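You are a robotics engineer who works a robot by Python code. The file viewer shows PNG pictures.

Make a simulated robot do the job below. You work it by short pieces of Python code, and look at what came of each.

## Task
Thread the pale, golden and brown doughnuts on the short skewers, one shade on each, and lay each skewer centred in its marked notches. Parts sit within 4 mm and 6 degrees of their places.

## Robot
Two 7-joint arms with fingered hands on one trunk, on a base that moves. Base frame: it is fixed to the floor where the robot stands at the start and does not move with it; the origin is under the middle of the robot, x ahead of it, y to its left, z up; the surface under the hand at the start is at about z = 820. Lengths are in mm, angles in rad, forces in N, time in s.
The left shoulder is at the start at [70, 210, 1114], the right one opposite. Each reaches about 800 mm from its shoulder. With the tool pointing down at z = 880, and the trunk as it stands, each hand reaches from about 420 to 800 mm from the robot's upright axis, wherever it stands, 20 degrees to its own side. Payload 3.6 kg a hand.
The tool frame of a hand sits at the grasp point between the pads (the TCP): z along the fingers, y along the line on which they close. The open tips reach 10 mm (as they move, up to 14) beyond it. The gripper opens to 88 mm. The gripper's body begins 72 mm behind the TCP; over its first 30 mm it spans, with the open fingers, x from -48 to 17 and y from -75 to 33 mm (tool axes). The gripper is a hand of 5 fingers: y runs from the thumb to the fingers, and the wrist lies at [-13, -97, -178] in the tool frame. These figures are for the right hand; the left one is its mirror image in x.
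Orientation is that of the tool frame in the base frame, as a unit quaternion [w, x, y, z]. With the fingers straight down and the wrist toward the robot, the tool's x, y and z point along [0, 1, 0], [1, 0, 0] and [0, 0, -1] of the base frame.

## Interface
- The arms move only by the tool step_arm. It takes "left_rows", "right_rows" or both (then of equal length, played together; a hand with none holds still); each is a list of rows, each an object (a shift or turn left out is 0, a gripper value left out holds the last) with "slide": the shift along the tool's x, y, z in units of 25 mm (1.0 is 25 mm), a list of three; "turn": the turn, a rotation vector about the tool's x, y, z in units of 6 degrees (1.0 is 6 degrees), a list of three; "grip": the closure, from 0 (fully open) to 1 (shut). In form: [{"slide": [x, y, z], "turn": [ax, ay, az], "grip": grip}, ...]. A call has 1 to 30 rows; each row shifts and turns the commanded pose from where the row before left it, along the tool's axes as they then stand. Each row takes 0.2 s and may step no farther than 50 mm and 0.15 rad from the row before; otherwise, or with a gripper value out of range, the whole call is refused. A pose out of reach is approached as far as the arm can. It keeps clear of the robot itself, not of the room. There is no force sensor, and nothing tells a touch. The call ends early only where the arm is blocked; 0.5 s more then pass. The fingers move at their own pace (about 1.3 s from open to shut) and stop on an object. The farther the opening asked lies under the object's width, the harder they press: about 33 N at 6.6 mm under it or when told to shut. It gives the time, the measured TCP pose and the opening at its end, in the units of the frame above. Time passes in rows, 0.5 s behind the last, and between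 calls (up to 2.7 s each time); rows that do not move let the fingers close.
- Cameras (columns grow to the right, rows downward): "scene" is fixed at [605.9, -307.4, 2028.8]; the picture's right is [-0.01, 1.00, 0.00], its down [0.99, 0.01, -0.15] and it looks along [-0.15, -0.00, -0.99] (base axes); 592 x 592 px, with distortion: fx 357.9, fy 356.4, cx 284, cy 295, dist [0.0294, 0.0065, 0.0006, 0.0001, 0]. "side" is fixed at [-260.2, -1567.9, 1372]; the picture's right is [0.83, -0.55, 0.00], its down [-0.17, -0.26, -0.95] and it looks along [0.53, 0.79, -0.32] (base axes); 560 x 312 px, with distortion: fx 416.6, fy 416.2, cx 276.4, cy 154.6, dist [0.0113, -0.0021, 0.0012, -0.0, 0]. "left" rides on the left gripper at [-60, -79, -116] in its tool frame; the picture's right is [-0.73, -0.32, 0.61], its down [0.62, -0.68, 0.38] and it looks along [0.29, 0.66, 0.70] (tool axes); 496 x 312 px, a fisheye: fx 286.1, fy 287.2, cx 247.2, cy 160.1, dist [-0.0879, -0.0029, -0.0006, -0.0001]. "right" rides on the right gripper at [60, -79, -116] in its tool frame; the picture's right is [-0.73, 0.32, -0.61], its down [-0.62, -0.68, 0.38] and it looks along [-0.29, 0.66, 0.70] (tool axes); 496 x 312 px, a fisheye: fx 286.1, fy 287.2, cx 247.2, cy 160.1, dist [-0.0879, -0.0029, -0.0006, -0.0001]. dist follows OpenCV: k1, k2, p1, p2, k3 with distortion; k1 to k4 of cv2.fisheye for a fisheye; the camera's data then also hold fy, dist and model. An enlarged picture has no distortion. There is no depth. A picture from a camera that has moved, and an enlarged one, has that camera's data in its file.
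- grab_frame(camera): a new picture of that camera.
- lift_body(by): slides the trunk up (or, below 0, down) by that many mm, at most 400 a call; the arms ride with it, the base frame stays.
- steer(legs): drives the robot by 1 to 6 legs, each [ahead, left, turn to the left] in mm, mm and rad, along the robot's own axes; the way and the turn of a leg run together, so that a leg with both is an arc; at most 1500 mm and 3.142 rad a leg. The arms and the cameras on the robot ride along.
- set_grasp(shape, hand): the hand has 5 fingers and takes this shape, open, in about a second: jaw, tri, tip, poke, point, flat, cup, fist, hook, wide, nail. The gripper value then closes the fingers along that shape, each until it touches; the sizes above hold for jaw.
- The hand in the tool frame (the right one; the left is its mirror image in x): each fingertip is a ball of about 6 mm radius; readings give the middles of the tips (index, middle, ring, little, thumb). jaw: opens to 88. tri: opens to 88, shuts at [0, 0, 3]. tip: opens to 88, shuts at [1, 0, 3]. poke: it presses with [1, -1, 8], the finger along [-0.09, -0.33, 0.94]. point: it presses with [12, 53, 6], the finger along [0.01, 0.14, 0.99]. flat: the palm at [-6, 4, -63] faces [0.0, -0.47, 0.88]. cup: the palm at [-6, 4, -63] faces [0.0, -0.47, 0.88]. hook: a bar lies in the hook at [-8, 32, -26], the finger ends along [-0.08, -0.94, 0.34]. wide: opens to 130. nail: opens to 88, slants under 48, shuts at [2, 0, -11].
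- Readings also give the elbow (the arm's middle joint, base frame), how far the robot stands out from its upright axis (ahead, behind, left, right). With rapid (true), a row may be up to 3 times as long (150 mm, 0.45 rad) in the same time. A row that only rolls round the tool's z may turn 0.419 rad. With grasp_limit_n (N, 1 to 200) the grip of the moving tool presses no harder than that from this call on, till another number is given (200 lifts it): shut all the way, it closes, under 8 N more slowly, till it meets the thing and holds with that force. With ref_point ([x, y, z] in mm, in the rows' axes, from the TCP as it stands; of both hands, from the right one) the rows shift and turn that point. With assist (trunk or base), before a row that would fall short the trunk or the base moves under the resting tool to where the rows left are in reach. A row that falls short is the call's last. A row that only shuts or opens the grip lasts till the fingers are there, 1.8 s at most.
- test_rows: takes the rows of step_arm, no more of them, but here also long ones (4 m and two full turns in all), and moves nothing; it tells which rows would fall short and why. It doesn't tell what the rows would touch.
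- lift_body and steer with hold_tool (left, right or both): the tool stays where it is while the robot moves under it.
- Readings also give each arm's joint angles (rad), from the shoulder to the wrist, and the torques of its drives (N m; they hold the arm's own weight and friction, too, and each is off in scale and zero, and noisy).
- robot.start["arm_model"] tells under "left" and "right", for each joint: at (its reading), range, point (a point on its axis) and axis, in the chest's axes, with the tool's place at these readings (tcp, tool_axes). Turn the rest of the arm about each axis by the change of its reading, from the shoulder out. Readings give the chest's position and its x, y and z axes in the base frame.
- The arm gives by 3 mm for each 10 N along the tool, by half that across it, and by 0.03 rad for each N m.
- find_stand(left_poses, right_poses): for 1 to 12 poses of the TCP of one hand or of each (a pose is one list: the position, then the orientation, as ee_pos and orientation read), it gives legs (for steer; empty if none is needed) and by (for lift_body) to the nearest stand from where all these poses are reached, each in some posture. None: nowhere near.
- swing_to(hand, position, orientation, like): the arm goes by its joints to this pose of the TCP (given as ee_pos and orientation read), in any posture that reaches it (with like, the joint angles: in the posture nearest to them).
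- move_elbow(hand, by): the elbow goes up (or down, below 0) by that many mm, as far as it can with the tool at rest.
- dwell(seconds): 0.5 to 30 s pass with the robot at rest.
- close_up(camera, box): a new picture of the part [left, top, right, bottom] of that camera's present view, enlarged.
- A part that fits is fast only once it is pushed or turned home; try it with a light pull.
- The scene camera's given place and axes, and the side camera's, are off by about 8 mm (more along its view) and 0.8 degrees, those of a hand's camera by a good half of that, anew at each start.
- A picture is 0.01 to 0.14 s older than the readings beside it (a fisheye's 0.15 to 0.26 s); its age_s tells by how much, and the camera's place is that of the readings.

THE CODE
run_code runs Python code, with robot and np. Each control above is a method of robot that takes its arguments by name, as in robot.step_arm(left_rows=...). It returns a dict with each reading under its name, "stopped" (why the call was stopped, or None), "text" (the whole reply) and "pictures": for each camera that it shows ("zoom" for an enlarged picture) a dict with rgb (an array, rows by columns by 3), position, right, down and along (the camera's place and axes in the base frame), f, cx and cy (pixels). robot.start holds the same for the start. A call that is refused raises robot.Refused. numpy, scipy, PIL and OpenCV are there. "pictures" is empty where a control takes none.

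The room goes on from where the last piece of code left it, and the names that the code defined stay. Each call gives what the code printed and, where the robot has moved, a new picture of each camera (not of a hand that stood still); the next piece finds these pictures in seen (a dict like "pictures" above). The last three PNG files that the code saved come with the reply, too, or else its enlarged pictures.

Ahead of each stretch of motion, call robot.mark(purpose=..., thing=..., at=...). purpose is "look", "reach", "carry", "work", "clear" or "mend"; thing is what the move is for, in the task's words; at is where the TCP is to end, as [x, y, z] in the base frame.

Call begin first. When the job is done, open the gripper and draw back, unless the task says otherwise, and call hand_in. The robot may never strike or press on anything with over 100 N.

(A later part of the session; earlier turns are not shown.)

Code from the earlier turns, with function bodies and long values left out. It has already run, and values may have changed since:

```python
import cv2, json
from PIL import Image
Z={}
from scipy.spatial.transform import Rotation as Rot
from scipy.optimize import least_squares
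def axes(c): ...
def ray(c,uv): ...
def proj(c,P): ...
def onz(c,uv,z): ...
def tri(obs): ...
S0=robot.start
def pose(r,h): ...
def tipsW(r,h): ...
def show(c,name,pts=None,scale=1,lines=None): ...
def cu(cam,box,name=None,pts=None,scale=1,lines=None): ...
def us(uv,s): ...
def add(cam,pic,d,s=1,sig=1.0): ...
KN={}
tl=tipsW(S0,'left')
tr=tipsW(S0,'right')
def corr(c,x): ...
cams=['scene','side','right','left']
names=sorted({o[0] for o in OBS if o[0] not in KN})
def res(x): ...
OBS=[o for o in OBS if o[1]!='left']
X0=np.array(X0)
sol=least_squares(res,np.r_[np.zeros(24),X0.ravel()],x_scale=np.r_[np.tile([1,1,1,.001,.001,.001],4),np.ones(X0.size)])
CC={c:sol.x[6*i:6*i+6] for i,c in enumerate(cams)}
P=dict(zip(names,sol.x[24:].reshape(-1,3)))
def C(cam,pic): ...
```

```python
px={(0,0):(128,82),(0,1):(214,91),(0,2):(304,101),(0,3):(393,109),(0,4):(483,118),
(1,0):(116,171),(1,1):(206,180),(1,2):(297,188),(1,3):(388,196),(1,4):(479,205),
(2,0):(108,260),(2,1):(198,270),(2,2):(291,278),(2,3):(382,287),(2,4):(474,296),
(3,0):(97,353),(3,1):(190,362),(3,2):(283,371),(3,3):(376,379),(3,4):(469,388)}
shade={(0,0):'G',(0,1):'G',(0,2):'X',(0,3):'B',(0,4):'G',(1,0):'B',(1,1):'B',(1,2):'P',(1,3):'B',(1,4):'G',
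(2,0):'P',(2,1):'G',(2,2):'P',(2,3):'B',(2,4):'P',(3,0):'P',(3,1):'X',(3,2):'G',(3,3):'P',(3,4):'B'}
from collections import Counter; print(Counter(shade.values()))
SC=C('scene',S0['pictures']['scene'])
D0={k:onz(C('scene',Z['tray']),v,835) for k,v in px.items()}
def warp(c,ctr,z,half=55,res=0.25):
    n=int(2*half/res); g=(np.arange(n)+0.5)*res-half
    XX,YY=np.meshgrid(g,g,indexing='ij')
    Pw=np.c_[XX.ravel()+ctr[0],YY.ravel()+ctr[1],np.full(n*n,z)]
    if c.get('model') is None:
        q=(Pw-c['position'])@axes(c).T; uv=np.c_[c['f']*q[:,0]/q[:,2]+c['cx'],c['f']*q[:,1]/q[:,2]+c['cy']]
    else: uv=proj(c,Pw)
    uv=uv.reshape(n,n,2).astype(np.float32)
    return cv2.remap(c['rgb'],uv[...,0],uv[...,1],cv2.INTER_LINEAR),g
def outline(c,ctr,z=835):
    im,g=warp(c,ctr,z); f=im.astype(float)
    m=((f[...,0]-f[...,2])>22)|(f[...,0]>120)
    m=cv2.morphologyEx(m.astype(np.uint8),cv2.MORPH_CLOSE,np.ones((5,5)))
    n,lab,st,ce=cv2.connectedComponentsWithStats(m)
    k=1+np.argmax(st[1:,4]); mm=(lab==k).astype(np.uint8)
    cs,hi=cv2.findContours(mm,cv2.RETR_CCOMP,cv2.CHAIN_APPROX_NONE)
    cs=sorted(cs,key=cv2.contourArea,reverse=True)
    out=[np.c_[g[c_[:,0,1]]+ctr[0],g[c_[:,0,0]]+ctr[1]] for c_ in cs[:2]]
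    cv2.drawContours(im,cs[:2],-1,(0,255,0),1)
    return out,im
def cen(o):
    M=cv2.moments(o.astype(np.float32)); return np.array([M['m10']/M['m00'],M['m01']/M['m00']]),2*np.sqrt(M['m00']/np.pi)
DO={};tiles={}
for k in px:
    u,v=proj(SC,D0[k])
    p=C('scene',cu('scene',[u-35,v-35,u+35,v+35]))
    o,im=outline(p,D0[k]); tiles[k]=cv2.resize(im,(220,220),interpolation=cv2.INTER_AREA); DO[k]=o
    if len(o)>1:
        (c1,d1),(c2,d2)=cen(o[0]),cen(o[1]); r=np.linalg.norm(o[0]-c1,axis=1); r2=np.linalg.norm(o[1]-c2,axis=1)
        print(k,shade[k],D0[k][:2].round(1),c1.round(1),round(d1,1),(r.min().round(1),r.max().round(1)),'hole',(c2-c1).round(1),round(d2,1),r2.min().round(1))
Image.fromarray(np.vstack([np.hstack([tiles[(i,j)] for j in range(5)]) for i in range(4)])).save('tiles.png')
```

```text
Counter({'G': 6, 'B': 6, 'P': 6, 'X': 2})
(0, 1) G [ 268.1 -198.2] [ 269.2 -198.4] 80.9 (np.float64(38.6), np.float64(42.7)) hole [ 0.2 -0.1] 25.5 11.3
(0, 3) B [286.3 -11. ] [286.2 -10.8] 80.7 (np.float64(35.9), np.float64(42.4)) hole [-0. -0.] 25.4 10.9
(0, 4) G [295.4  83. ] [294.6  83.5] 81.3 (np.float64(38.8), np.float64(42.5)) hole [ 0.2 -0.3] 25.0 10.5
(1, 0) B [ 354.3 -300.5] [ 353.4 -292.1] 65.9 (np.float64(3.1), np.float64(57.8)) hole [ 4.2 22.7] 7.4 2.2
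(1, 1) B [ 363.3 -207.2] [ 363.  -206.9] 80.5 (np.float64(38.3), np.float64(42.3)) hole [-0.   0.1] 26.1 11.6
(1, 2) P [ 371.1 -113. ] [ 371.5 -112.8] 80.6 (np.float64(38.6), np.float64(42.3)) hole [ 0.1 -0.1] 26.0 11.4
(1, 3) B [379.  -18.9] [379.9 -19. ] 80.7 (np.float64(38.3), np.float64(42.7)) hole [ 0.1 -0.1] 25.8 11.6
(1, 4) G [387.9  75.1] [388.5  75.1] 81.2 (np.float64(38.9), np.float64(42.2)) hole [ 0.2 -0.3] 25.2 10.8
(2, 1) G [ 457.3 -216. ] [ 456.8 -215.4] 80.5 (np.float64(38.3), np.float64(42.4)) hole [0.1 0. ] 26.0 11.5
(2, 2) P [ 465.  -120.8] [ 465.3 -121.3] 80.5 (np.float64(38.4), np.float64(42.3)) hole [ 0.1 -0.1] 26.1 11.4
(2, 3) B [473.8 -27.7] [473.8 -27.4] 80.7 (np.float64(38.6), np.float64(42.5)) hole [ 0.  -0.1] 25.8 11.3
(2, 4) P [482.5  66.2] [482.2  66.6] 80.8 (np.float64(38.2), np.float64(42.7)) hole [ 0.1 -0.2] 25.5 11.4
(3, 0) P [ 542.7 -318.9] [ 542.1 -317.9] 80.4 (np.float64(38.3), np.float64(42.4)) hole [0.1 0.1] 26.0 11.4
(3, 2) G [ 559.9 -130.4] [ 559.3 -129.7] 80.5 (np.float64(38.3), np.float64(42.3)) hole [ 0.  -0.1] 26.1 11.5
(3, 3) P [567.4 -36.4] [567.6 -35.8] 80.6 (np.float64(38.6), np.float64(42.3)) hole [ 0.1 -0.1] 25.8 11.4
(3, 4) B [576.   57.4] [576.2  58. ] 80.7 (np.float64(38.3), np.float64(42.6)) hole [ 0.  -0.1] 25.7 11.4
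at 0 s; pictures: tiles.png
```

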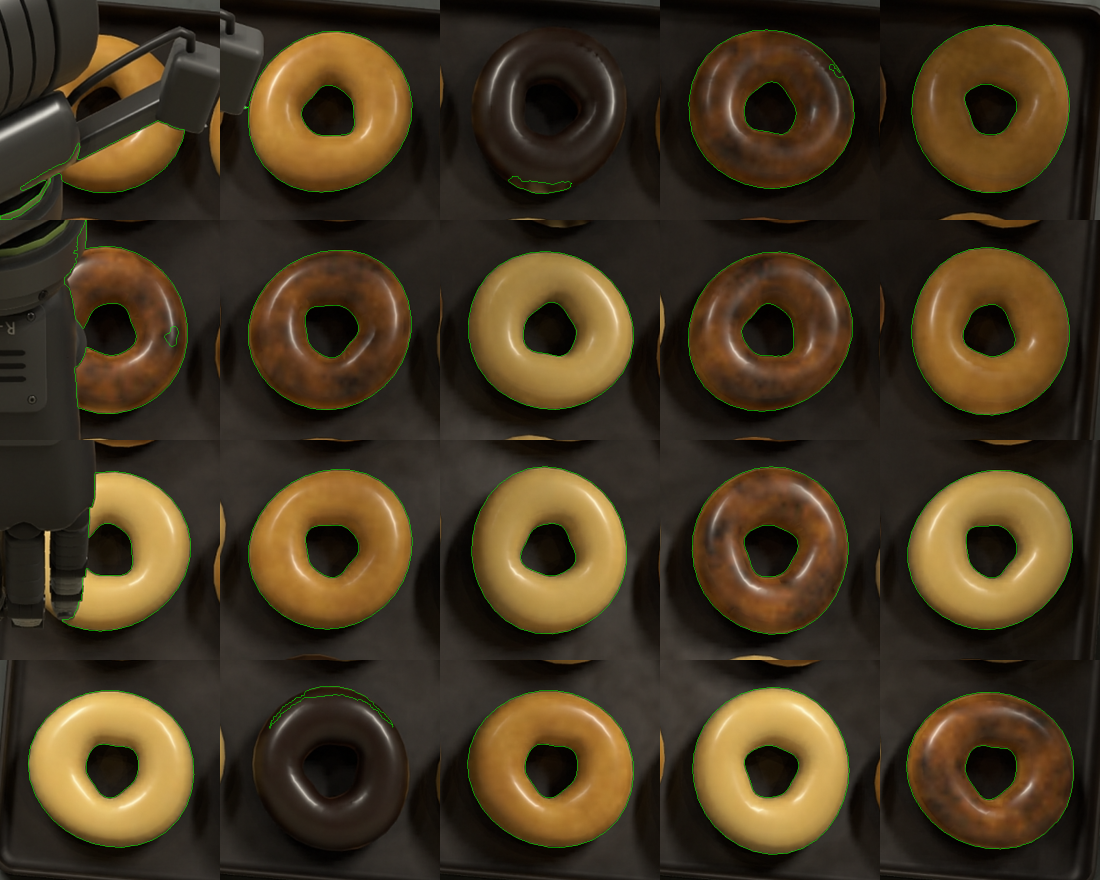

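```python
ks=[k for k in DO if len(DO[k])>1 and k not in[(1,0)] and shade[k]!='X']
A=np.array([[1,k[0],k[1]] for k in ks],float); B=np.array([cen(DO[k][0])[0] for k in ks])
G,*_=np.linalg.lstsq(A,B,rcond=None); print(G,np.abs(A@G-B).max(), np.linalg.norm(G[1:],axis=1))
DP={k:np.array([1,k[0],k[1]])@G for k in px}
def torus(c,zc,R=26.7,a=13.5,b=13):
    t,s=np.meshgrid(np.linspace(0,2*np.pi,90),np.linspace(0,2*np.pi,60))
    return np.c_[(c[0]+(R+a*np.cos(s))*np.cos(t)).ravel(),(c[1]+(R+a*np.cos(s))*np.sin(t)).ravel(),(zc+b*np.sin(s)).ravel()]
cs=C('side',Z['d_side'])
for k,box in [((3,0),(657,272,938,423)),((3,2),(381,97,636,229)),((3,3),(252,22,510,143)),((2,2),(81,143,357,277)),((2,1),(198,230,490,370))]:
    def f(x):
        uv=(proj(cs,torus(DP[k],x[0],b=x[1]))+0.5)*2-0.5
        return [uv[:,1].min()-box[1],uv[:,1].max()-box[3]]
    s=least_squares(f,[835,13],diff_step=1e-3); uv=(proj(cs,torus(DP[k],s.x[0],b=s.x[1]))+0.5)*2-0.5
    print(k,s.x,uv[:,0].min(),uv[:,0].max(),box)
# rest
ck=C('scene',Z['skew'])
print('rest bars',onz(ck,[(141,151),(163,153),(114,374),(136,376),(467,191),(489,193),(444,414),(466,416)],845))
print('rest corner top',tri([(ck,(141,151)),(C('side',Z['skew_side']),(270,203))]),tri([(ck,(489,193)),(cs,us((865,113),2))]))
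ct=C('scene',Z['tray'])
print('tray',onz(ct,[(38,403),(521,448),(540,71)],832))
print('tray rim',tri([(ct,(39,402)),(cs,us((1063,372),2))]))
# skewer diameter
im,g=warp(ck,(P['Am']+P['Ap'])/2,845.5,half=160,res=0.35); Image.fromarray(im[300:800]).save('skw.png')
c3=C('side',Z['b3'])
print('notch',onz(c3,us((441,381),2),877.6),tri([(c3,us((439,381),2)),(C('scene',Z['b1']),us((503,143),1.5))]))
print('table',onz(SC,[(75,197),(442,231),(438,426),(37,388)],820.5))
sg=C('side',S0['pictures']['side'])
for a,b in [((0,364),(471,142)),((195,338),(364,110)),((187,389),(322,192))]: pass
print('sign',tri([(SC,(186,388)),(sg,(364,110))]),tri([(SC,(195,335)),(sg,(322,192))]),onz(sg,(417,254),820.5),onz(sg,(322,192),820.5))
```

```text
[[ 260.647 -292.494]
 [  93.844   -8.415]
 [   8.495   93.98 ]] 0.24461896887858536 [94.221 94.363]
(3, 0) [836.331  11.449] 651.1842428702537 944.289919715007 (657, 272, 938, 423)
(3, 2) [836.049  11.526] 373.63043604181445 640.5432616042506 (381, 97, 636, 229)
(3, 3) [835.997  11.011] 252.8589050165823 508.4882279926075 (252, 22, 510, 143)
(2, 2) [836.12   11.057] 78.96155437505695 353.6494106130122 (81, 143, 357, 277)
(2, 1) [836.984  10.479] 200.28488584717263 487.7967726096214 (198, 230, 490, 370)
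rest bars [[ 635.282 -367.589  845.   ]
 [ 636.306 -355.458  845.   ]
 [ 754.714 -380.636  845.   ]
 [ 755.712 -368.685  845.   ]
 [ 656.045 -188.108  845.   ]
 [ 657.065 -176.018  845.   ]
 [ 774.916 -201.627  845.   ]
 [ 775.91  -189.716  845.   ]]
rest corner top (array([ 632.881, -365.714,  849.329]), [2.8, 2.8]) (array([ 657.315, -176.402,  846.55 ]), [0.4, 0.4])
tray [[ 593.285 -378.139  832.   ]
 [ 635.595  108.431  832.   ]
 [ 243.292  146.217  832.   ]]
tray rim (array([ 591.349, -376.179,  836.533]), [1.2, 1.2])
notch [ 216.323 -661.405  877.6  ] (array([ 214.616, -663.249,  878.789]), [0.0, 0.0])
table [[   87.171 -1036.926   820.5  ]
 [  201.586   247.395   820.5  ]
 [  855.908   194.413   820.5  ]
 [  740.484 -1098.034   820.5  ]]
sign (array([ 728.299, -570.219, 1067.459]), [17.8, 17.8]) (array([ 564.864, -596.586,  820.311]), [5.7, 5.7]) [  510.528 -1016.374   820.5  ] [ 559.097 -594.732  820.5  ]
at 0 s; pictures: skw.png
```

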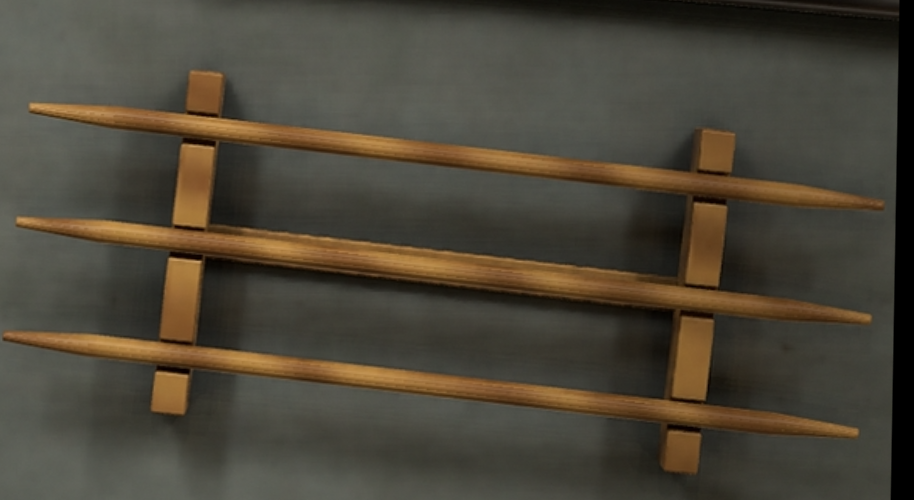

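```python
AM=S0['arm_model']
def rotm(a,t):
    c,s=np.cos(t),np.sin(t);x,y,z=a;K=np.array([[0,-z,y],[z,0,-x],[-y,x,0]]);return np.eye(3)+s*K+(1-c)*K@K
KM={}
for h in AM:
    m=AM[h]; ax=np.array(m['axis'],float); ax/=np.linalg.norm(ax,axis=1)[:,None]
    Rt=np.array(m['tool_axes'],float).T; u,_,vt=np.linalg.svd(Rt)
    KM[h]=dict(q0=np.array(m['at']),pt=np.array(m['point'],float),ax=ax,tcp=np.array(m['tcp'],float),Rt=u@vt,lim=np.array(m['range']))
def fk(h,q):
    m=KM[h];R=np.eye(3);t=np.zeros(3);pts=np.zeros((7,3));axs=np.zeros((7,3))
    for i in range(7):
        pts[i]=R@m['pt'][i]+t;axs[i]=R@m['ax'][i]
        Ri=rotm(m['ax'][i],q[i]-m['q0'][i]); t=t+R@(m['pt'][i]-Ri@m['pt'][i]); R=R@Ri
    return R@m['tcp']+t,R@m['Rt'],pts,axs
def logR(R):
    c=np.clip((np.trace(R)-1)/2,-1,1);a=np.arccos(c);v=np.array([R[2,1]-R[1,2],R[0,2]-R[2,0],R[1,0]-R[0,1]])/2
    if a<1e-6: return v
    if a>3.0: return Rot.from_matrix(R).as_rotvec()
    return v*a/np.sin(a)
def ik(h,p,R,q,iters=60,k=0.15):
    lim=KM[h]['lim'];mid=lim.mean(1);hw=(lim[:,1]-lim[:,0])/2;q=np.array(q,float)
    for it in range(iters):
        pp,RR,pts,axs=fk(h,q)
        e=np.r_[(p-pp)/300,logR(R@RR.T)]
        J=np.r_[np.cross(axs,pp-pts).T/300,axs.T]
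        Ji=J.T@np.linalg.inv(J@J.T+2e-3*np.eye(6))
        u=(q-mid)/hw; g=-u**5/hw
        dq=Ji@e+(k if it<iters-8 else 0)*(np.eye(7)-np.linalg.pinv(J)@J)@g
        n=np.abs(dq).max()
        if n>0.3: dq*=0.3/n
        q=np.clip(q+dq,lim[:,0]+0.01,lim[:,1]-0.01)
    pp,RR,pts,axs=fk(h,q)
    err=np.linalg.norm(np.r_[(p-pp),300*logR(R@RR.T)])
    return q,err,np.minimum(q-lim[:,0],lim[:,1]-q).min(),pts
def Rz(d): return rotm([0,0,1],np.radians(d))
def Rx(d): return rotm([1,0,0],np.radians(d))
def Ry(d): return rotm([0,1,0],np.radians(d))
RD=np.array([[0,1,0],[1,0,0],[0,0,-1.]])
for h in KM:
    pt=KM[h]['pt'];print(h,np.linalg.norm(pt[3]-pt[1]),np.linalg.norm(pt[5]-pt[3]))
    p,R,pts,axs=fk(h,np.zeros(7));print(pts,p)
# pose builders (base frame)
def Rhold(sdeg,phi,inc=0):
    # right hand: tool x along the skewer (azimuth sdeg, raised by inc), fingers phi deg below horizontal
    return Rz(sdeg-90)@Rx(inc)@Ry(-(90-phi))@RD
def Rpick(yaw,tilt=0):
    # left hand: tool y at azimuth yaw, leaning by tilt toward the little finger
    return Rz(yaw)@RD@Ry(-tilt)
def Rthread(sdeg,inc,tilt,roll=0):
    # left hand, doughnut axis along the skewer, index side up
    s=Rz(sdeg)@np.array([np.cos(np.radians(inc)),0,np.sin(np.radians(inc))]); z=-s
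    x=np.array([0,0,-1.]);x-=z*(x@z);x/=np.linalg.norm(x)
    return np.c_[x,np.cross(z,x),z]@Rz(roll)@Ry(-tilt)
print(Rhold(90,60)); print(Rpick(0,15)); print(Rthread(90,0,15))
```

```text
left 308.13245528506087 292.60763831451834
[[  68.7    142.7     -0.7  ]
 [  68.624  210.7     -0.696]
 [  68.764  210.656  -92.71 ]
 [  98.17   210.564 -307.411]
 [  69.164  210.513 -400.601]
 [  69.415  210.466 -598.599]
 [  69.513  210.481 -653.639]] [  40.032  197.808 -798.948]
right 308.159569054735 292.7310198800257
[[  68.7   -142.      -0.7  ]
 [  68.703 -209.9     -0.6  ]
 [  68.847 -209.907  -92.603]
 [  98.156 -209.97  -307.349]
 [  69.127 -209.93  -400.605]
 [  69.394 -209.944 -598.662]
 [  69.405 -209.917 -653.642]] [  39.953 -197.363 -799.011]
[[ 0.     0.866  0.5  ]
 [ 1.     0.     0.   ]
 [ 0.     0.5   -0.866]]
[[ 0.     1.     0.   ]
 [ 0.966  0.    -0.259]
 [-0.259  0.    -0.966]]
[[-0.     1.    -0.   ]
 [-0.259 -0.    -0.966]
 [-0.966  0.     0.259]]
at 0 s; pictures: none, as the robot has not moved
```

```python
TA=np.degrees(np.arctan2(G[1,1],G[1,0])); print('tray yaw',TA)
ex=Rz(TA)[:,0];ey=Rz(TA)[:,1]
tc=np.array([(593.285,-378.139),(635.595,108.431),(243.292,146.217)])
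o=DP[(0,0)]; print('tray corners in grid frame',(tc-o)@np.c_[ex[:2],ey[:2]], 3*94.2,4*94.35)
BOXC=(P['NR']+P['FR']+P['FL']+P['NL'])/4
BA=-5.13; bx_=Rz(BA)[:,0]; by_=Rz(BA)[:,1]
for n in ['NBn','FBn','NGn','NPn','FPn']: print(n,(P[n]-BOXC)@Rz(BA))
NOTCH={s:np.r_[(BOXC+by_*d)[:2],882.] for s,d in [('P',105),('G',0),('B',-105)]}
SK={n:(P[n+'m'],P[n+'p']) for n in 'ABC'}
def toChest(p,R,b):
    Rb=Rz(b[2]); return Rb.T@(p-np.array([b[0],b[1],1115+b[3]])),Rb.T@R
QS={h:np.array(S0[h+'_joint angles']) for h in KM}
seeds={'left':[QS['left'],np.array([0.6,1.0,-0.8,1.6,0.5,-0.8,0.5]),np.array([0.6,1.0,-0.3,1.6,-1.2,-0.5,-0.3])],'right':[QS['right'],np.array([0.6,1.0,0.8,1.6,1.0,-0.8,0.3]),np.array([1.8,0.7,1.5,1.8,-1.2,-1.2,-1.0])]}
def reach(h,p,R,b,sd=None):
    pc,Rc=toChest(np.array(p,float),R,b);best=None
    for s in (sd or seeds[h]):
        q,e,m,pts=ik(h,pc,Rc,s,iters=40)
        sc=m if e<2 else -e/100
        if best is None or sc>best[0]: best=(sc,q,pts)
    return best
import time;t=time.time()
for b in [(-100,-300,0,0),(-100,-300,0,100),(-50,-350,0,0),(-50,-350,0,100),(-150,-350,0,0),(0,-350,0,100)]:
    print('stand',b)
    print(' R pick',[round(reach('right',SK[n][0]+(SK[n][1]-SK[n][0])*40/301,Rhold(83.6,75),b)[0],2) for n in 'ABC'])
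    print(' R lay',[round(reach('right',NOTCH[s]+110*bx_,Rhold(180+BA,60),b)[0],2) for s in 'PGB'])
    for yaw in (-42,48):
        print(' L yaw',yaw,[round(reach('left',np.r_[DP[k],836],Rpick(yaw,12),b)[0],2) for k in [(0,0),(0,4),(3,0),(3,4),(1,2)]])
print(time.time()-t)
```

```text
tray yaw -5.124054505497486
tray corners in grid frame [[338.958 -55.594]
 [337.642 432.811]
 [-56.468 435.408]] 282.6 377.4
NBn [ -82.073 -104.723  -19.965]
FBn [  82.103 -106.585  -19.965]
NGn [-81.881   0.187 -19.965]
NPn [-81.888 105.268 -19.965]
FPn [ 82.152 104.826 -19.965]
stand (-100, -300, 0, 0)
 R pick [np.float64(0.39), np.float64(-0.1), np.float64(-0.45)]
 R lay [np.float64(0.17), np.float64(0.03), np.float64(-0.83)]
 L yaw -42 [np.float64(0.19), np.float64(0.63), np.float64(0.6), np.float64(-0.29), np.float64(0.58)]
 L yaw 48 [np.float64(-0.68), np.float64(0.15), np.float64(0.11), np.float64(0.4), np.float64(0.05)]
stand (-100, -300, 0, 100)
 R pick [np.float64(0.16), np.float64(-0.44), np.float64(-0.7)]
 R lay [np.float64(0.16), np.float64(0.01), np.float64(-1.45)]
 L yaw -42 [np.float64(0.39), np.float64(0.72), np.float64(0.49), np.float64(-0.54), np.float64(0.75)]
 L yaw 48 [np.float64(-0.06), np.float64(0.35), np.float64(0.18), np.float64(0.58), np.float64(0.03)]
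stand (-50, -350, 0, 0)
 R pick [np.float64(0.26), np.float64(0.32), np.float64(-0.12)]
 R lay [np.float64(0.28), np.float64(0.19), np.float64(0.01)]
 L yaw -42 [np.float64(-0.14), np.float64(0.5), np.float64(0.66), np.float64(-0.07), np.float64(0.44)]
 L yaw 48 [np.float64(-0.48), np.float64(0.13), np.float64(0.14), np.float64(0.42), np.float64(-0.05)]
stand (-50, -350, 0, 100)
 R pick [np.float64(0.27), np.float64(-0.03), np.float64(-0.43)]
 R lay [np.float64(0.26), np.float64(0.18), np.float64(-0.02)]
 L yaw -42 [np.float64(0.2), np.float64(0.38), np.float64(0.82), np.float64(-0.32), np.float64(0.62)]
 L yaw 48 [np.float64(0.08), np.float64(0.33), np.float64(0.11), np.float64(0.59), np.float64(0.04)]
stand (-150, -350, 0, 0)
 R pick [np.float64(-0.35), np.float64(-0.68), np.float64(-1.0)]
 R lay [np.float64(0.17), np.float64(0.04), np.float64(-0.72)]
 L yaw -42 [np.float64(0.32), np.float64(0.45), np.float64(0.3), np.float64(-0.9), np.float64(0.65)]
 L yaw 48 [np.float64(-0.14), np.float64(0.36), np.float64(0.17), np.float64(0.56), np.float64(0.07)]
stand (0, -350, 0, 100)
 R pick [np.float64(0.31), np.float64(0.29), np.float64(0.21)]
 R lay [np.float64(0.31), np.float64(0.29), np.float64(0.13)]
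 L yaw -42 [np.float64(0.08), np.float64(0.43), np.float64(0.83), np.float64(0.29), np.float64(0.46)]
 L yaw 48 [np.float64(0.13), np.float64(0.24), np.float64(0.08), np.float64(0.53), np.float64(0.06)]
6.667131185531616
at 0 s; pictures: none, as the robot has not moved
```

```python
from scipy.spatial import cKDTree
DO[(0,3)][0]=DO[(0,3)][0]
def radial(k):
    if k in DO and len(DO[k])>1 and k!=(1,0) and shade[k]!='X':
        o=DO[k][0]-DP[k];a=np.arctan2(o[:,1],o[:,0]);r=np.linalg.norm(o,axis=1)
        A=np.c_[np.ones_like(a),np.cos(2*a),np.sin(2*a)];c,*_=np.linalg.lstsq(A,r,rcond=None);return c
    return np.array([41.5,0,0])
RAD={k:radial(k) for k in px}
def rad(k,a): c=RAD[k];return c[0]+c[1]*np.cos(2*a)+c[2]*np.sin(2*a)
def d_don(k,Q):
    d=Q[:,:2]-DP[k];r=np.linalg.norm(d,axis=1);a=np.arctan2(d[:,1],d[:,0])
    return np.hypot(r-(rad(k,a)-12),np.maximum(Q[:,2]-836,0))-12
def d_rim(Q):
    g=(Q[:,:2]-DP[(0,0)])@np.c_[ex[:2],ey[:2]]
    m=np.minimum.reduce([g[:,0]+53,282.6+53-g[:,0],g[:,1]+53,377.4+53-g[:,1]])
    m=np.where(m>0,m,np.where(m>-4,0,-m-4))
    return np.hypot(m,np.maximum(Q[:,2]-836.5,0))
TL=np.array([[-5.2,49.6,2],[9,49.6,2.8],[23.2,50.3,0],[35.7,48.5,-15.6],[0,-49.8,1]])
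def handpts():
    L=[];Rr=[]
    for i,t in enumerate(TL):
        for dz,r in[(0,6.2),(-6,6.5),(-12,7),(-18,8.5)]: L.append(t+[0,0,dz]);Rr.append(r)
    return np.array(L),np.array(Rr)
HP,HR=handpts()
DC=np.array([0.0,0,2.0])   # doughnut centre in the left tool frame (x; z is set by the height)
def pickpose(k,yaw,tilt,z=837.8,dx=0.0):
    R=Rpick(yaw,tilt); return np.r_[DP[k]-dx*Rz(yaw)[:2,1],z],R
def clear(k,yaw,tilt,present):
    p,R=pickpose(k,yaw,tilt);Q=p+HP@R.T
    own=(d_don(k,Q)-HR).min()
    oth=min([(d_don(j,Q)-HR).min() for j in present if j!=k]+[99]); rim=(d_rim(Q)-HR).min()
    return own,oth,rim
present=set(px)
yaws=np.arange(-80,81,2)
for s in 'PGB':
    for k in sorted([k for k in px if shade[k]==s],key=lambda k:(k[1],k[0])):
        c=np.array([clear(k,y,15,present) for y in yaws]);m=c[:,1:].min(1)
        ok=yaws[m>2.5];seg=np.split(ok,np.where(np.diff(ok)>2)[0]+1) if len(ok) else []
        print(s,k,[(int(g[0]),int(g[-1]),float(m[np.isin(yaws,g)].max().round(1)),float(c[np.isin(yaws,g),0].mean().round(1))) for g in seg],'best',yaws[m.argmax()],m.max().round(1))
        present.discard(k)
```

```text
P (2, 0) [(16, 18, 3.0, 2.1)] best 18 3.0
P (3, 0) [] best -66 0.8
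P (1, 2) [(-72, -72, 3.1, 2.9)] best -72 3.1
P (2, 2) [(-72, -72, 3.0, 4.8), (16, 20, 3.7, 2.0)] best 18 3.7
P (3, 3) [] best -70 0.9
P (2, 4) [] best -70 1.8
G (0, 0) [] best 20 1.0
G (0, 1) [(-74, -70, 4.4, 1.9)] best -72 4.4
G (2, 1) [(-80, -72, 10.9, 2.2), (22, 80, 42.8, 4.4)] best 72 42.8
G (3, 2) [(30, 64, 12.7, 2.4)] best 50 12.7
G (0, 4) [] best -70 1.7
G (1, 4) [(-68, 6, 27.3, 2.6)] best -26 27.3
B (1, 0) [(-60, 18, 33.7, 2.1)] best -12 33.7
B (1, 1) [(-80, 80, 74.6, 3.4)] best 22 74.6
B (0, 3) [(22, 64, 15.3, 2.4)] best 46 15.3
B (1, 3) [(-80, -72, 11.4, 2.0), (22, 80, 49.2, 4.4)] best 80 49.2
B (2, 3) [(-80, 80, 75.4, 3.1)] best -68 75.4
B (3, 4) [] best -72 0.9
at 0 s; pictures: none, as the robot has not moved
```

```python
yaws=np.arange(-80,61,2)
def table(tilt,z):
    Tb={}
    for k in px:
        if shade[k]=='X': continue
        rows=[]
        for y in yaws:
            p,R=pickpose(k,y,tilt,z);Q=p+HP@R.T
            d={j:(d_don(j,Q)-HR).min() for j in px if max(abs(j[0]-k[0]),abs(j[1]-k[1]))<=1}
            d['rim']=(d_rim(Q)-HR).min();rows.append(d)
        Tb[k]=rows
    return Tb
import itertools
TB={}
for tilt,z in [(0,837),(8,837.3),(15,838)]:
    Tb=TB[tilt]=table(tilt,z);present=set(px);print('tilt',tilt)
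    for s in 'PGB':
        ks=[k for k in px if shade[k]==s];order=[]
        while ks:
            best=[]
            for k in ks:
                m=np.array([min(v for j,v in r.items() if j!=k and (j=='rim' or j in present)) for r in Tb[k]])
                mm=np.where(yaws<0,m,-9);mp=np.where(yaws>0,m,-9)
                best.append((k,int(yaws[mm.argmax()]),round(float(mm.max()),1),int(yaws[mp.argmax()]),round(float(mp.max()),1)))
            b=max(best,key=lambda b:b[2]);order.append(b);ks.remove(b[0]);present.discard(b[0])
        print(' ',s,order)
```

```text
tilt 0
  P [((2, 2), -66, 6.5, 24, 7.2), ((1, 2), -48, 19.2, 22, 6.7), ((2, 4), -62, 4.2, 20, 4.4), ((2, 0), -60, 3.2, 22, 6.1), ((3, 3), -68, 3.0, 30, 3.0), ((3, 0), -66, 0.9, 30, 2.5)]
  G [((2, 1), -80, 16.7, 60, 33.1), ((1, 4), -44, 15.5, 20, 4.4), ((0, 4), -50, 11.6, 22, 2.7), ((0, 1), -64, 5.9, 26, 4.2), ((3, 2), -68, 3.0, 50, 12.9), ((0, 0), -60, 2.4, 40, 11.5)]
  B [((1, 1), -2, 56.4, 2, 53.3), ((2, 3), -80, 49.5, 60, 38.2), ((1, 3), -80, 47.5, 60, 40.6), ((1, 0), -2, 44.1, 2, 40.6), ((0, 3), -54, 13.1, 46, 15.7), ((3, 4), -68, 2.4, 26, 0.9)]
tilt 8
  P [((1, 2), -70, 4.2, 20, 2.6), ((2, 2), -70, 4.2, 20, 4.8), ((3, 3), -68, 2.8, 26, 0.7), ((2, 4), -68, 2.5, 20, 4.1), ((3, 0), -64, 0.9, 24, 0.8), ((2, 0), -42, 12.7, 18, 4.6)]
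  G [((1, 4), -44, 15.4, 18, 4.4), ((2, 1), -80, 13.1, 60, 33.0), ((0, 4), -50, 11.7, 22, 2.8), ((0, 1), -66, 3.4, 22, 2.6), ((3, 2), -68, 2.9, 50, 12.8), ((0, 0), -66, 0.8, 40, 11.4)]
  B [((1, 1), -2, 56.4, 2, 53.2), ((2, 3), -80, 49.4, 60, 36.5), ((1, 3), -80, 47.4, 60, 39.0), ((1, 0), -2, 43.9, 2, 40.5), ((0, 3), -54, 12.9, 46, 15.7), ((3, 4), -68, 2.5, 26, 0.9)]
tilt 15
  P [((1, 2), -72, 3.1, 18, 1.4), ((2, 2), -72, 3.0, 18, 3.7), ((2, 4), -70, 1.8, 12, 1.3), ((3, 3), -70, 1.1, 22, -0.1), ((3, 0), -66, 0.8, 22, -0.2), ((2, 0), -42, 12.6, 16, 3.3)]
  G [((1, 4), -44, 15.1, 14, 1.2), ((0, 4), -50, 11.5, 24, 1.1), ((2, 1), -80, 11.0, 60, 32.9), ((0, 1), -68, 2.3, 20, 1.5), ((3, 2), -70, 1.1, 50, 12.7), ((0, 0), -68, -0.2, 40, 11.3)]
  B [((1, 1), -2, 55.0, 2, 53.1), ((2, 3), -80, 49.3, 60, 34.7), ((1, 3), -80, 47.3, 60, 37.2), ((1, 0), -2, 43.8, 2, 40.4), ((0, 3), -54, 12.8, 46, 15.4), ((3, 4), -70, 1.1, 24, 0.5)]
at 0 s; pictures: none, as the robot has not moved
```

```python
def hold_tip(p,sdeg,inc,L=261): return np.array(p,float)+L*Rz(sdeg)@np.array([np.cos(np.radians(inc)),0,np.sin(np.radians(inc))])
f2=lambda v:round(float(v),2)
for b in [(0,-350,0,60),(0,-350,0,120),(-20,-320,0,80),(20,-320,-5,100),(0,-380,0,90)]:
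    print('stand',b)
    print(' R pick',[f2(reach('right',SK[n][0]+(SK[n][1]-SK[n][0])*40/301,Rhold(83.6,70),b)[0]) for n in 'ABC'],
      'lay',[f2(reach('right',NOTCH[s]+110*bx_,Rhold(180+BA,60),b)[0]) for s in 'PGB'])
    out=[]
    for k,ys in [((2,2),(-66,24)),((1,2),(-48,22)),((2,4),(-62,20)),((3,0),(-66,30)),((2,0),(-42,22)),((3,3),(-68,30)),((0,0),(-60,40)),((0,1),(-64,26)),((0,4),(-50,22)),((1,4),(-44,20)),((3,4),(-68,26)),((0,3),(-54,46))]:
        out.append((k,[f2(reach('left',*pickpose(k,y,0),b)[0]) for y in ys]))
    print(' L',out)
```

```text
stand (0, -350, 0, 60)
 R pick [0.33, 0.32, 0.28] lay [0.32, 0.31, 0.14]
 L [((2, 2), [0.71, 0.1]), ((1, 2), [0.27, -0.13]), ((2, 4), [0.48, 0.59]), ((3, 0), [0.75, 0.15]), ((2, 0), [0.49, 0.12]), ((3, 3), [0.42, 0.32]), ((0, 0), [-0.24, -0.04]), ((0, 1), [-0.17, -0.57]), ((0, 4), [0.56, 0.17]), ((1, 4), [0.73, 0.36]), ((3, 4), [0.17, 0.54]), ((0, 3), [0.29, -0.23])]
stand (0, -350, 0, 120)
 R pick [0.27, 0.25, 0.17] lay [0.3, 0.28, 0.12]
 L [((2, 2), [0.83, 0.15]), ((1, 2), [0.41, 0.08]), ((2, 4), [0.54, 0.69]), ((3, 0), [0.82, 0.13]), ((2, 0), [0.62, 0.07]), ((3, 3), [0.45, 0.4]), ((0, 0), [0.13, 0.08]), ((0, 1), [0.14, 0.07]), ((0, 4), [0.41, 0.31]), ((1, 4), [0.66, 0.5]), ((3, 4), [-0.04, 0.65]), ((0, 3), [0.42, 0.1])]
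stand (-20, -320, 0, 80)
 R pick [0.35, 0.33, 0.26] lay [0.27, 0.2, -0.04]
 L [((2, 2), [0.79, 0.11]), ((1, 2), [0.34, -0.09]), ((2, 4), [0.53, 0.56]), ((3, 0), [0.75, 0.14]), ((2, 0), [0.59, 0.12]), ((3, 3), [0.43, 0.32]), ((0, 0), [0.1, -0.16]), ((0, 1), [0.07, 0.04]), ((0, 4), [0.55, 0.18]), ((1, 4), [0.73, 0.4]), ((3, 4), [0.18, 0.54]), ((0, 3), [0.3, -0.09])]
stand (20, -320, -5, 100)
 R pick [0.3, 0.27, 0.22] lay [0.28, 0.21, 0.02]
 L [((2, 2), [0.61, 0.03]), ((1, 2), [0.22, 0.04]), ((2, 4), [0.58, 0.54]), ((3, 0), [0.78, 0.12]), ((2, 0), [0.47, 0.08]), ((3, 3), [0.61, 0.28]), ((0, 0), [0.02, 0.04]), ((0, 1), [-0.1, -0.07]), ((0, 4), [0.51, 0.15]), ((1, 4), [0.59, 0.3]), ((3, 4), [0.39, 0.55]), ((0, 3), [0.25, -0.28])]
stand (0, -380, 0, 90)
 R pick [0.26, 0.24, 0.16] lay [0.33, 0.32, 0.21]
 L [((2, 2), [0.78, 0.17]), ((1, 2), [0.38, 0.08]), ((2, 4), [0.44, 0.72]), ((3, 0), [0.79, 0.14]), ((2, 0), [0.52, 0.08]), ((3, 3), [0.38, 0.41]), ((0, 0), [0.02, 0.06]), ((0, 1), [0.08, -0.32]), ((0, 4), [0.63, 0.32]), ((1, 4), [0.53, 0.5]), ((3, 4), [-0.09, 0.66]), ((0, 3), [0.43, 0.05])]
at 0 s; pictures: none, as the robot has not moved
```

```python
for b in [(-10,-360,0,70),(-10,-360,0,160),(-60,-360,0,70)]:
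    print('stand',b)
    for k in [(0,0),(0,1),(1,0),(1,1),(1,2),(0,3)]:
        o=[(y,reach('left',*pickpose(k,y,0),b)) for y in (-150,-130,-110,-90,-66,-45,-20,20,45)]
        print(k,[(y,f2(r[0])) for y,r in o],o[4][1][1].round(2),o[4][1][2][3].round())
```

```text
stand (-10, -360, 0, 70)
(0, 0) [(-150, 0.35), (-130, 0.34), (-110, 0.24), (-90, 0.13), (-66, 0.02), (-45, -0.23), (-20, -0.28), (20, 0.07), (45, -0.15)] [ 0.16  0.84 -0.88  2.49  0.62 -1.17  0.05] [ 122.  423. -217.]
(0, 1) [(-150, 0.25), (-130, 0.34), (-110, 0.25), (-90, 0.16), (-66, 0.04), (-45, -0.29), (-20, -0.65), (20, -0.49), (45, -0.04)] [-0.18  1.13 -0.45  2.47  0.95 -0.92 -0.23] [  69.  483. -145.]
(1, 0) [(-150, 0.23), (-130, 0.38), (-110, 0.57), (-90, 0.44), (-66, 0.31), (-45, 0.22), (-20, 0.13), (20, 0.06), (45, -0.07)] [ 0.7   0.84 -1.22  2.21  0.86 -0.98  0.11] [ 221.  421. -166.]
(1, 1) [(-150, 0.16), (-130, 0.29), (-110, 0.48), (-90, 0.47), (-66, 0.32), (-45, 0.21), (-20, 0.13), (20, -0.03), (45, 0.03)] [ 0.26  0.98 -0.66  2.19  1.11 -1.03 -0.33] [ 139.  455. -175.]
(1, 2) [(-150, 0.07), (-130, 0.17), (-110, 0.36), (-90, 0.59), (-66, 0.44), (-45, 0.32), (-20, 0.2), (20, 0.04), (45, -0.07)] [ 0.09  1.19 -0.46  2.07  1.45 -0.92 -0.67] [ 106.  490. -124.]
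(0, 3) [(-150, 0.16), (-130, 0.21), (-110, 0.3), (-90, 0.53), (-66, 0.42), (-45, 0.31), (-20, 0.17), (20, 0.01), (45, -0.07)] [ 0.46  1.75 -1.21  2.09  2.22 -0.49 -1.41] [ 66. 517.  28.]
stand (-10, -360, 0, 160)
(0, 0) [(-150, 0.42), (-130, 0.57), (-110, 0.47), (-90, 0.38), (-66, 0.28), (-45, 0.23), (-20, 0.22), (20, 0.22), (45, 0.1)] [-0.12  0.69 -0.75  2.23  0.55 -1.01 -0.26] [  61.  390. -251.]
(0, 1) [(-150, 0.35), (-130, 0.53), (-110, 0.48), (-90, 0.4), (-66, 0.3), (-45, 0.23), (-20, 0.17), (20, 0.19), (45, 0.15)] [ 0.26  1.18 -1.16  2.21  0.73 -0.57 -0.08] [ 116.  483. -136.]
(1, 0) [(-150, 0.28), (-130, 0.46), (-110, 0.7), (-90, 0.6), (-66, 0.53), (-45, 0.45), (-20, 0.25), (20, 0.15), (45, 0.03)] [ 0.53  0.77 -1.24  1.98  0.76 -0.8  -0.02] [ 198.  404. -203.]
(1, 1) [(-150, 0.23), (-130, 0.38), (-110, 0.6), (-90, 0.68), (-66, 0.55), (-45, 0.45), (-20, 0.37), (20, 0.18), (45, 0.07)] [ 0.52  1.02 -1.2   1.97  1.06 -0.65 -0.31] [ 170.  457. -156.]
(1, 2) [(-150, 0.15), (-130, 0.28), (-110, 0.47), (-90, 0.73), (-66, 0.66), (-45, 0.54), (-20, 0.43), (20, 0.21), (45, 0.11)] [ 0.51  1.2  -1.18  1.85  1.53 -0.56 -0.8 ] [ 145.  487. -115.]
(0, 3) [(-150, 0.16), (-130, 0.29), (-110, 0.48), (-90, 0.63), (-66, 0.64), (-45, 0.53), (-20, 0.41), (20, 0.27), (45, 0.23)] [ 0.2   1.52 -1.1   1.88  2.22 -0.41 -1.56] [ 90. 516. -39.]
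stand (-60, -360, 0, 70)
(0, 0) [(-150, 0.29), (-130, 0.44), (-110, 0.4), (-90, 0.29), (-66, 0.16), (-45, 0.09), (-20, 0.02), (20, 0.03), (45, -0.43)] [ 0.31  0.81 -0.89  2.35  0.76 -1.15 -0.  ] [ 156.  416. -213.]
(0, 1) [(-150, 0.2), (-130, 0.34), (-110, 0.42), (-90, 0.32), (-66, 0.19), (-45, 0.09), (-20, -0.02), (20, 0.01), (45, -0.21)] [ 0.06  1.06 -0.55  2.33  1.06 -0.99 -0.3 ] [ 103.  471. -162.]
(1, 0) [(-150, 0.16), (-130, 0.3), (-110, 0.5), (-90, 0.63), (-66, 0.48), (-45, 0.38), (-20, 0.25), (20, 0.09), (45, 0.12)] [ 1.28  0.8  -1.81  2.03  1.02 -0.64  0.26] [290. 412. -74.]
(1, 1) [(-150, 0.1), (-130, 0.22), (-110, 0.41), (-90, 0.64), (-66, 0.5), (-45, 0.38), (-20, 0.29), (20, 0.02), (45, 0.08)] [ 0.73  1.03 -1.13  2.01  1.27 -0.85 -0.32] [ 199.  460. -127.]
(1, 2) [(-150, 0.02), (-130, 0.11), (-110, 0.28), (-90, 0.51), (-66, 0.62), (-45, 0.48), (-20, 0.35), (20, 0.12), (45, 0.01)] [ 1.23  1.25 -1.73  1.89  1.76 -0.61 -0.74] [186. 492. -46.]
(0, 3) [(-150, 0.06), (-130, 0.11), (-110, 0.24), (-90, 0.47), (-66, 0.55), (-45, 0.42), (-20, 0.28), (20, 0.13), (45, -0.04)] [ 0.01  1.63 -0.64  1.97  2.14 -0.6  -1.29] [ 92. 518.   0.]
at 0 s; pictures: none, as the robot has not moved
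```

```python
_=cu('side',[20,150,330,312],'floor',None,2)
_=cu('scene',[120,130,420,260],'floor2',None,1.5)
```

```text
at 0 s; pictures: floor.png, floor2.png
```

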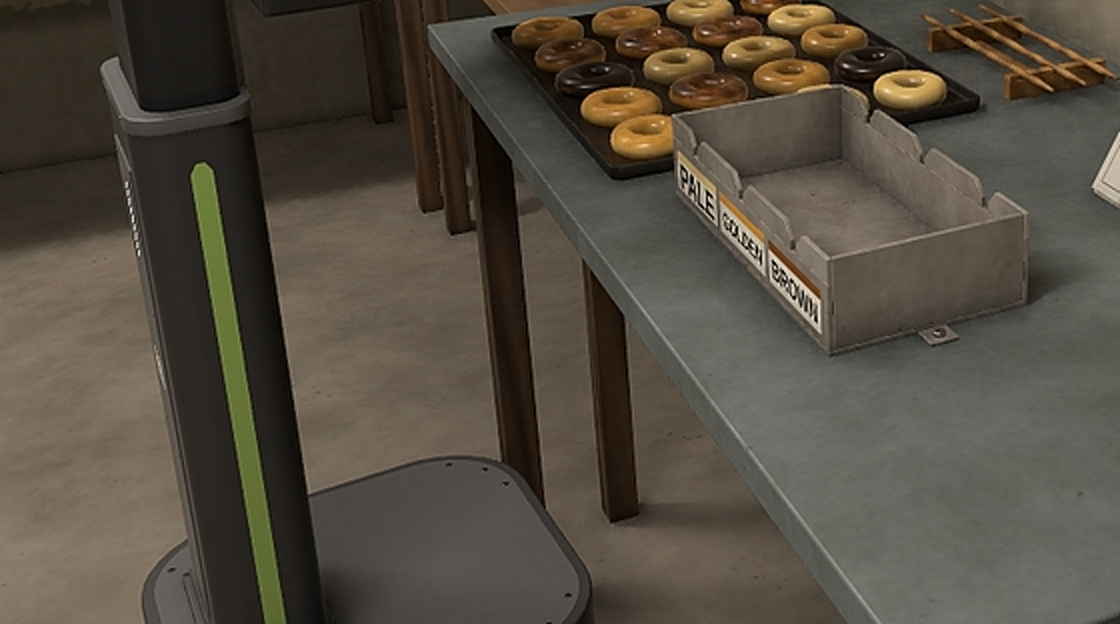

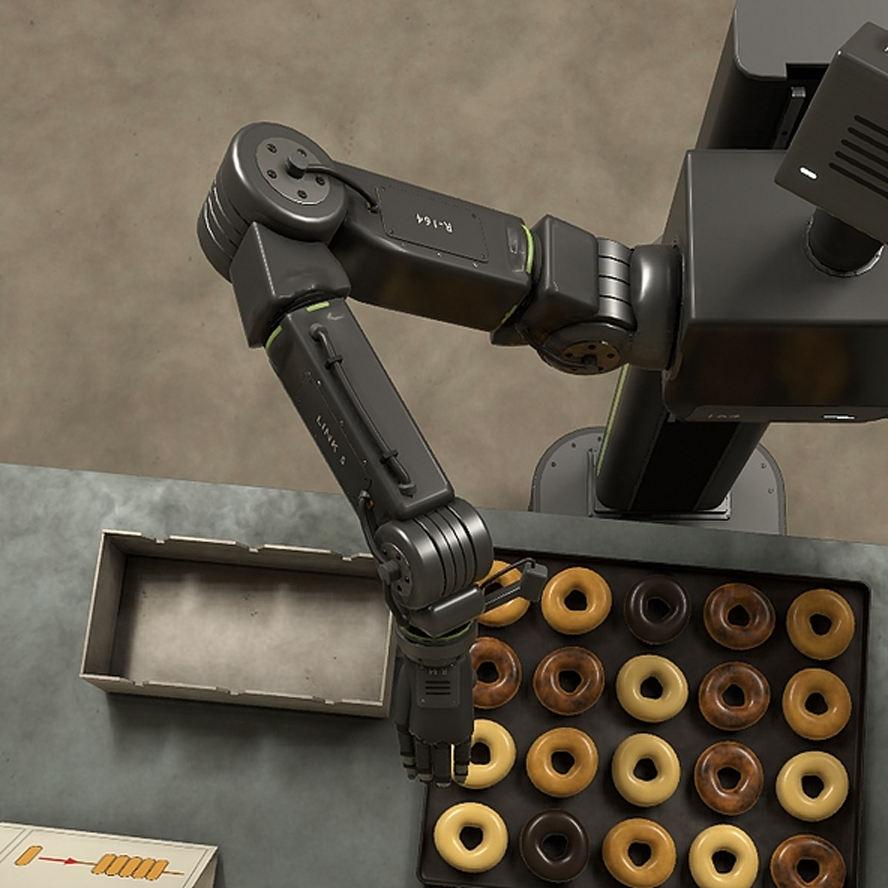

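```python
sgz=C('side',Z['sign'])
zs=C('scene',cu('scene',[130,315,215,400],'sg'))
bl=onz(sgz,(129,182),820.5);br=onz(sgz,(318,301),820.5);print(bl,br)
print(tri([(sgz,(211,17)),(SC,(160,383))]),tri([(sgz,(434,69)),(SC,(0,364))]))
b=(0,-365,0,100)
for H,sd in [((480,-650,990),90),((520,-640,990),90),((520,-640,990),100),((500,-650,990),80)]:
    tip=hold_tip(H,sd,12);s=(tip-H)/261
    print(H,sd,tip.round(),'R',[(ph,f2(reach('right',H,Rhold(sd,ph,12),b)[0])) for ph in(20,30,40,50,60)])
    for roll in(-40,-20,0,20,40):
        print('   roll',roll,[f2(reach('left',tip+s*d,Rthread(sd,12,t,roll),b)[0]) for d,t in[(40,0),(-45,0),(-90,15)]],Rthread(sd,12,0,roll)[:,1].round(2))
```

```text
[ 552.832 -604.063  820.5  ] [  513.39  -1021.776   820.5  ]
(array([ 701.607, -620.047, 1087.023]), [1.6, 1.6]) (array([  658.424, -1028.876,  1093.95 ]), [12.7, 12.7])
(480, -650, 990) 90 [ 480. -395. 1044.] R [(20, 0.39), (30, 0.29), (40, 0.22), (50, 0.18), (60, 0.18)]
   roll -40 [0.38, 0.47, 0.43] [ 0.77  0.13 -0.63]
   roll -20 [0.36, 0.45, 0.56] [ 0.94  0.07 -0.33]
   roll 0 [0.4, 0.49, 0.67] [ 1. -0.  0.]
   roll 20 [0.49, 0.58, 0.82] [ 0.94 -0.07  0.33]
   roll 40 [0.62, 0.71, 0.76] [ 0.77 -0.13  0.63]
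(520, -640, 990) 90 [ 520. -385. 1044.] R [(20, 0.49), (30, 0.39), (40, 0.33), (50, 0.29), (60, 0.3)]
   roll -40 [0.53, 0.62, 0.48] [ 0.77  0.13 -0.63]
   roll -20 [0.51, 0.59, 0.68] [ 0.94  0.07 -0.33]
   roll 0 [0.55, 0.63, 0.78] [ 1. -0.  0.]
   roll 20 [0.64, 0.72, 0.77] [ 0.94 -0.07  0.33]
   roll 40 [0.78, 0.86, 0.76] [ 0.77 -0.13  0.63]
(520, -640, 990) 100 [ 476. -389. 1044.] R [(20, 0.49), (30, 0.45), (40, 0.39), (50, 0.36), (60, 0.37)]
   roll -40 [0.24, 0.3, 0.37] [ 0.73  0.26 -0.63]
   roll -20 [0.22, 0.38, 0.47] [ 0.91  0.23 -0.33]
   roll 0 [0.26, 0.42, 0.62] [0.98 0.17 0.  ]
   roll 20 [0.34, 0.5, 0.67] [0.94 0.09 0.33]
   roll 40 [0.46, 0.61, 0.84] [0.78 0.   0.63]
(500, -650, 990) 80 [ 544. -399. 1044.] R [(20, 0.42), (30, 0.31), (40, 0.24), (50, 0.2), (60, 0.2)]
   roll -40 [0.77, 0.81, 0.67] [ 0.78 -0.   -0.63]
   roll -20 [0.78, 0.79, 0.83] [ 0.94 -0.09 -0.33]
   roll 0 [0.82, 0.83, 0.83] [ 0.98 -0.17  0.  ]
   roll 20 [0.81, 0.94, 0.77] [ 0.91 -0.23  0.33]
   roll 40 [0.63, 0.8, 0.48] [ 0.73 -0.26  0.63]
at 0 s; pictures: sg.png
```

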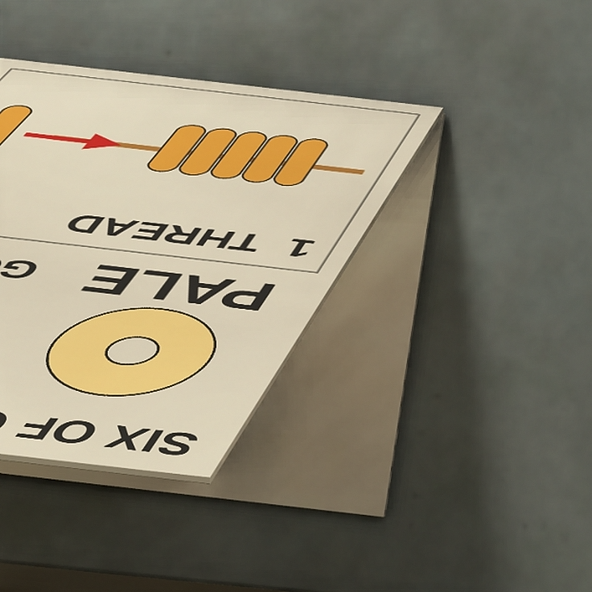

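```python
LAST={'r':S0}
def st(r=None):
    r=r or LAST['r']
    print('t',r['time_s'],'stopped',r['stopped'])
    for h in('left','right'):
        print(' ',h,r[h+'_ee_pos'],r[h+'_orientation'],'open',r[h+'_opening'],'q',r[h+'_joint angles'])
def sk_grasp(n,d=40):
    a,b=SK[n];s=(b-a)/np.linalg.norm(b-a);return a+s*d,np.degrees(np.arctan2(s[1],s[0]))
g,sd=sk_grasp('C')
robot.mark(purpose='reach',thing='skewer',at=[float(v) for v in g])
r=robot.lift_body(by=100);st(r)
r=robot.steer(legs=[[0,-365,0]]);LAST['r']=r;st();print(r['robot x, y, heading'],r['chest position'],r['chest axes'])
```

```text
t 1.8 stopped None
  left [558.9, 115.3, 1152.4] [-0.001, 0.707, 0.707, 0.0] open 87.7 q [1.88, 0.674, -1.597, 1.806, 1.257, -1.408, 1.162]
  right [453.4, -330.3, 1185.0] [-0.001, 0.707, 0.707, -0.001] open 87.6 q [0.045, 2.124, 0.157, 2.103, 1.756, -0.92, 0.684]
t 4.1 stopped None
  left [558.4, -252.9, 1153.7] [-0.001, 0.709, 0.706, 0.001] open 87.7 q [1.881, 0.674, -1.595, 1.808, 1.258, -1.408, 1.162]
  right [451.8, -697.1, 1184.2] [-0.002, 0.708, 0.706, 0.0] open 87.6 q [0.044, 2.124, 0.157, 2.101, 1.758, -0.92, 0.682]
[-3.0, -366.2, -0.003] [0.6, -366.3, 1214.4] [[1.0, -0.0036, -0.0012], [0.0036, 1.0, 0.0032], [0.0012, -0.0032, 1.0]]
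at 4 s; pictures: scene, right, left, side
```

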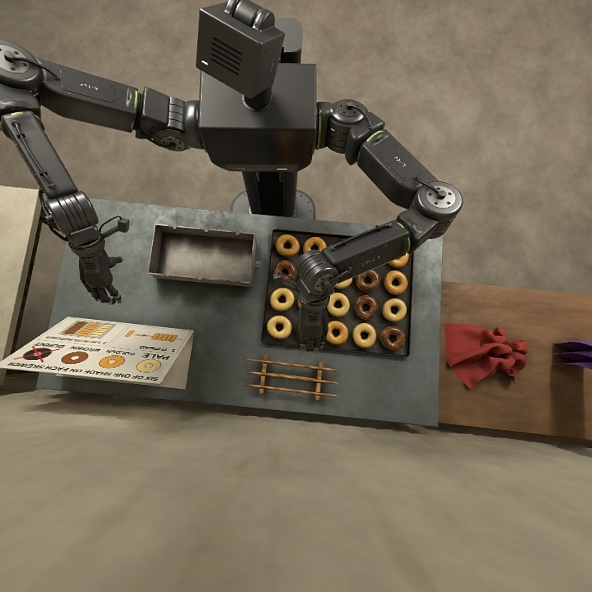

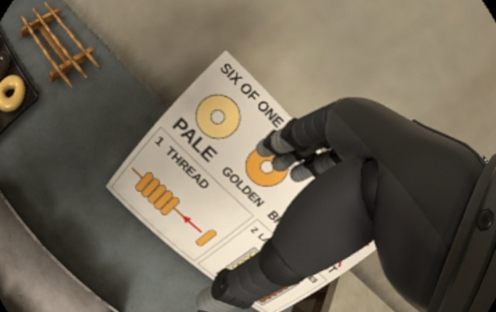

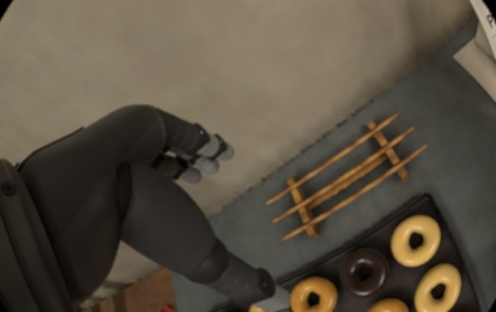

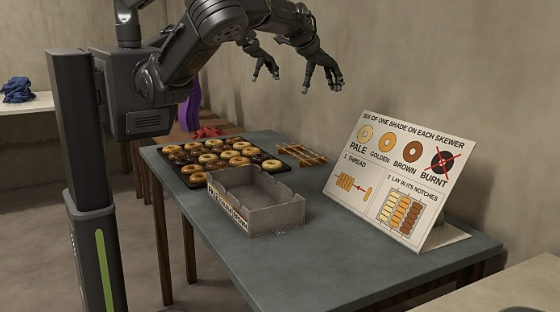

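```python
HC={}
for h in('left','right'):
    A=axes(S0['pictures'][h]);HC[h]=np.r_[A@CC[h][:3],A@CC[h][3:]]
def C(cam,pic):
    if cam in HC:
        A=axes(pic);return corr(pic,np.r_[A.T@HC[cam][:3],A.T@HC[cam][3:]])
    return corr(pic,CC[cam])
def look(cam,box,name=None,pts=None,scale=1,lines=None):
    p=C(cam,robot.close_up(camera=cam,box=[int(round(b)) for b in box])['pictures']['zoom'])
    if name: show(p,name,pts,scale,lines)
    return p
for k in[(0,0),(1,0),(2,0)]:
    u,v=proj(SC,np.r_[DP[k],836]);p=look('scene',[u-35,v-35,u+35,v+35]);o,im=outline(p,DP[k],836)
    print(k,cen(o[0]),DP[k]);tiles[k]=im;DO[k]=o
TIPS=np.array([P[n] for n in['Am','Ap','Bm','Bp','Cm','Cp']])
Z['l2']=look('left',[255,90,455,290],'l2',TIPS,2)
Z['r2']=look('right',[5,0,125,100],'r2',TIPS,2)
T=np.r_[tipsW(LAST['r'],'left'),tipsW(LAST['r'],'right')]
Z['hs2']=look('side',[240,35,360,105],'hs2',T,2)
```

```text
(0, 0) (array([ 260.977, -292.019]), np.float64(80.71165328311872)) [ 260.647 -292.494]
(1, 0) (array([ 341.034, -297.742]), np.float64(59.93502017231348)) [ 354.491 -300.91 ]
(2, 0) (array([ 448.465, -309.28 ]), np.float64(80.3799396836752)) [ 448.335 -309.325]
at 4 s; pictures: l2.png, r2.png, hs2.png
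```

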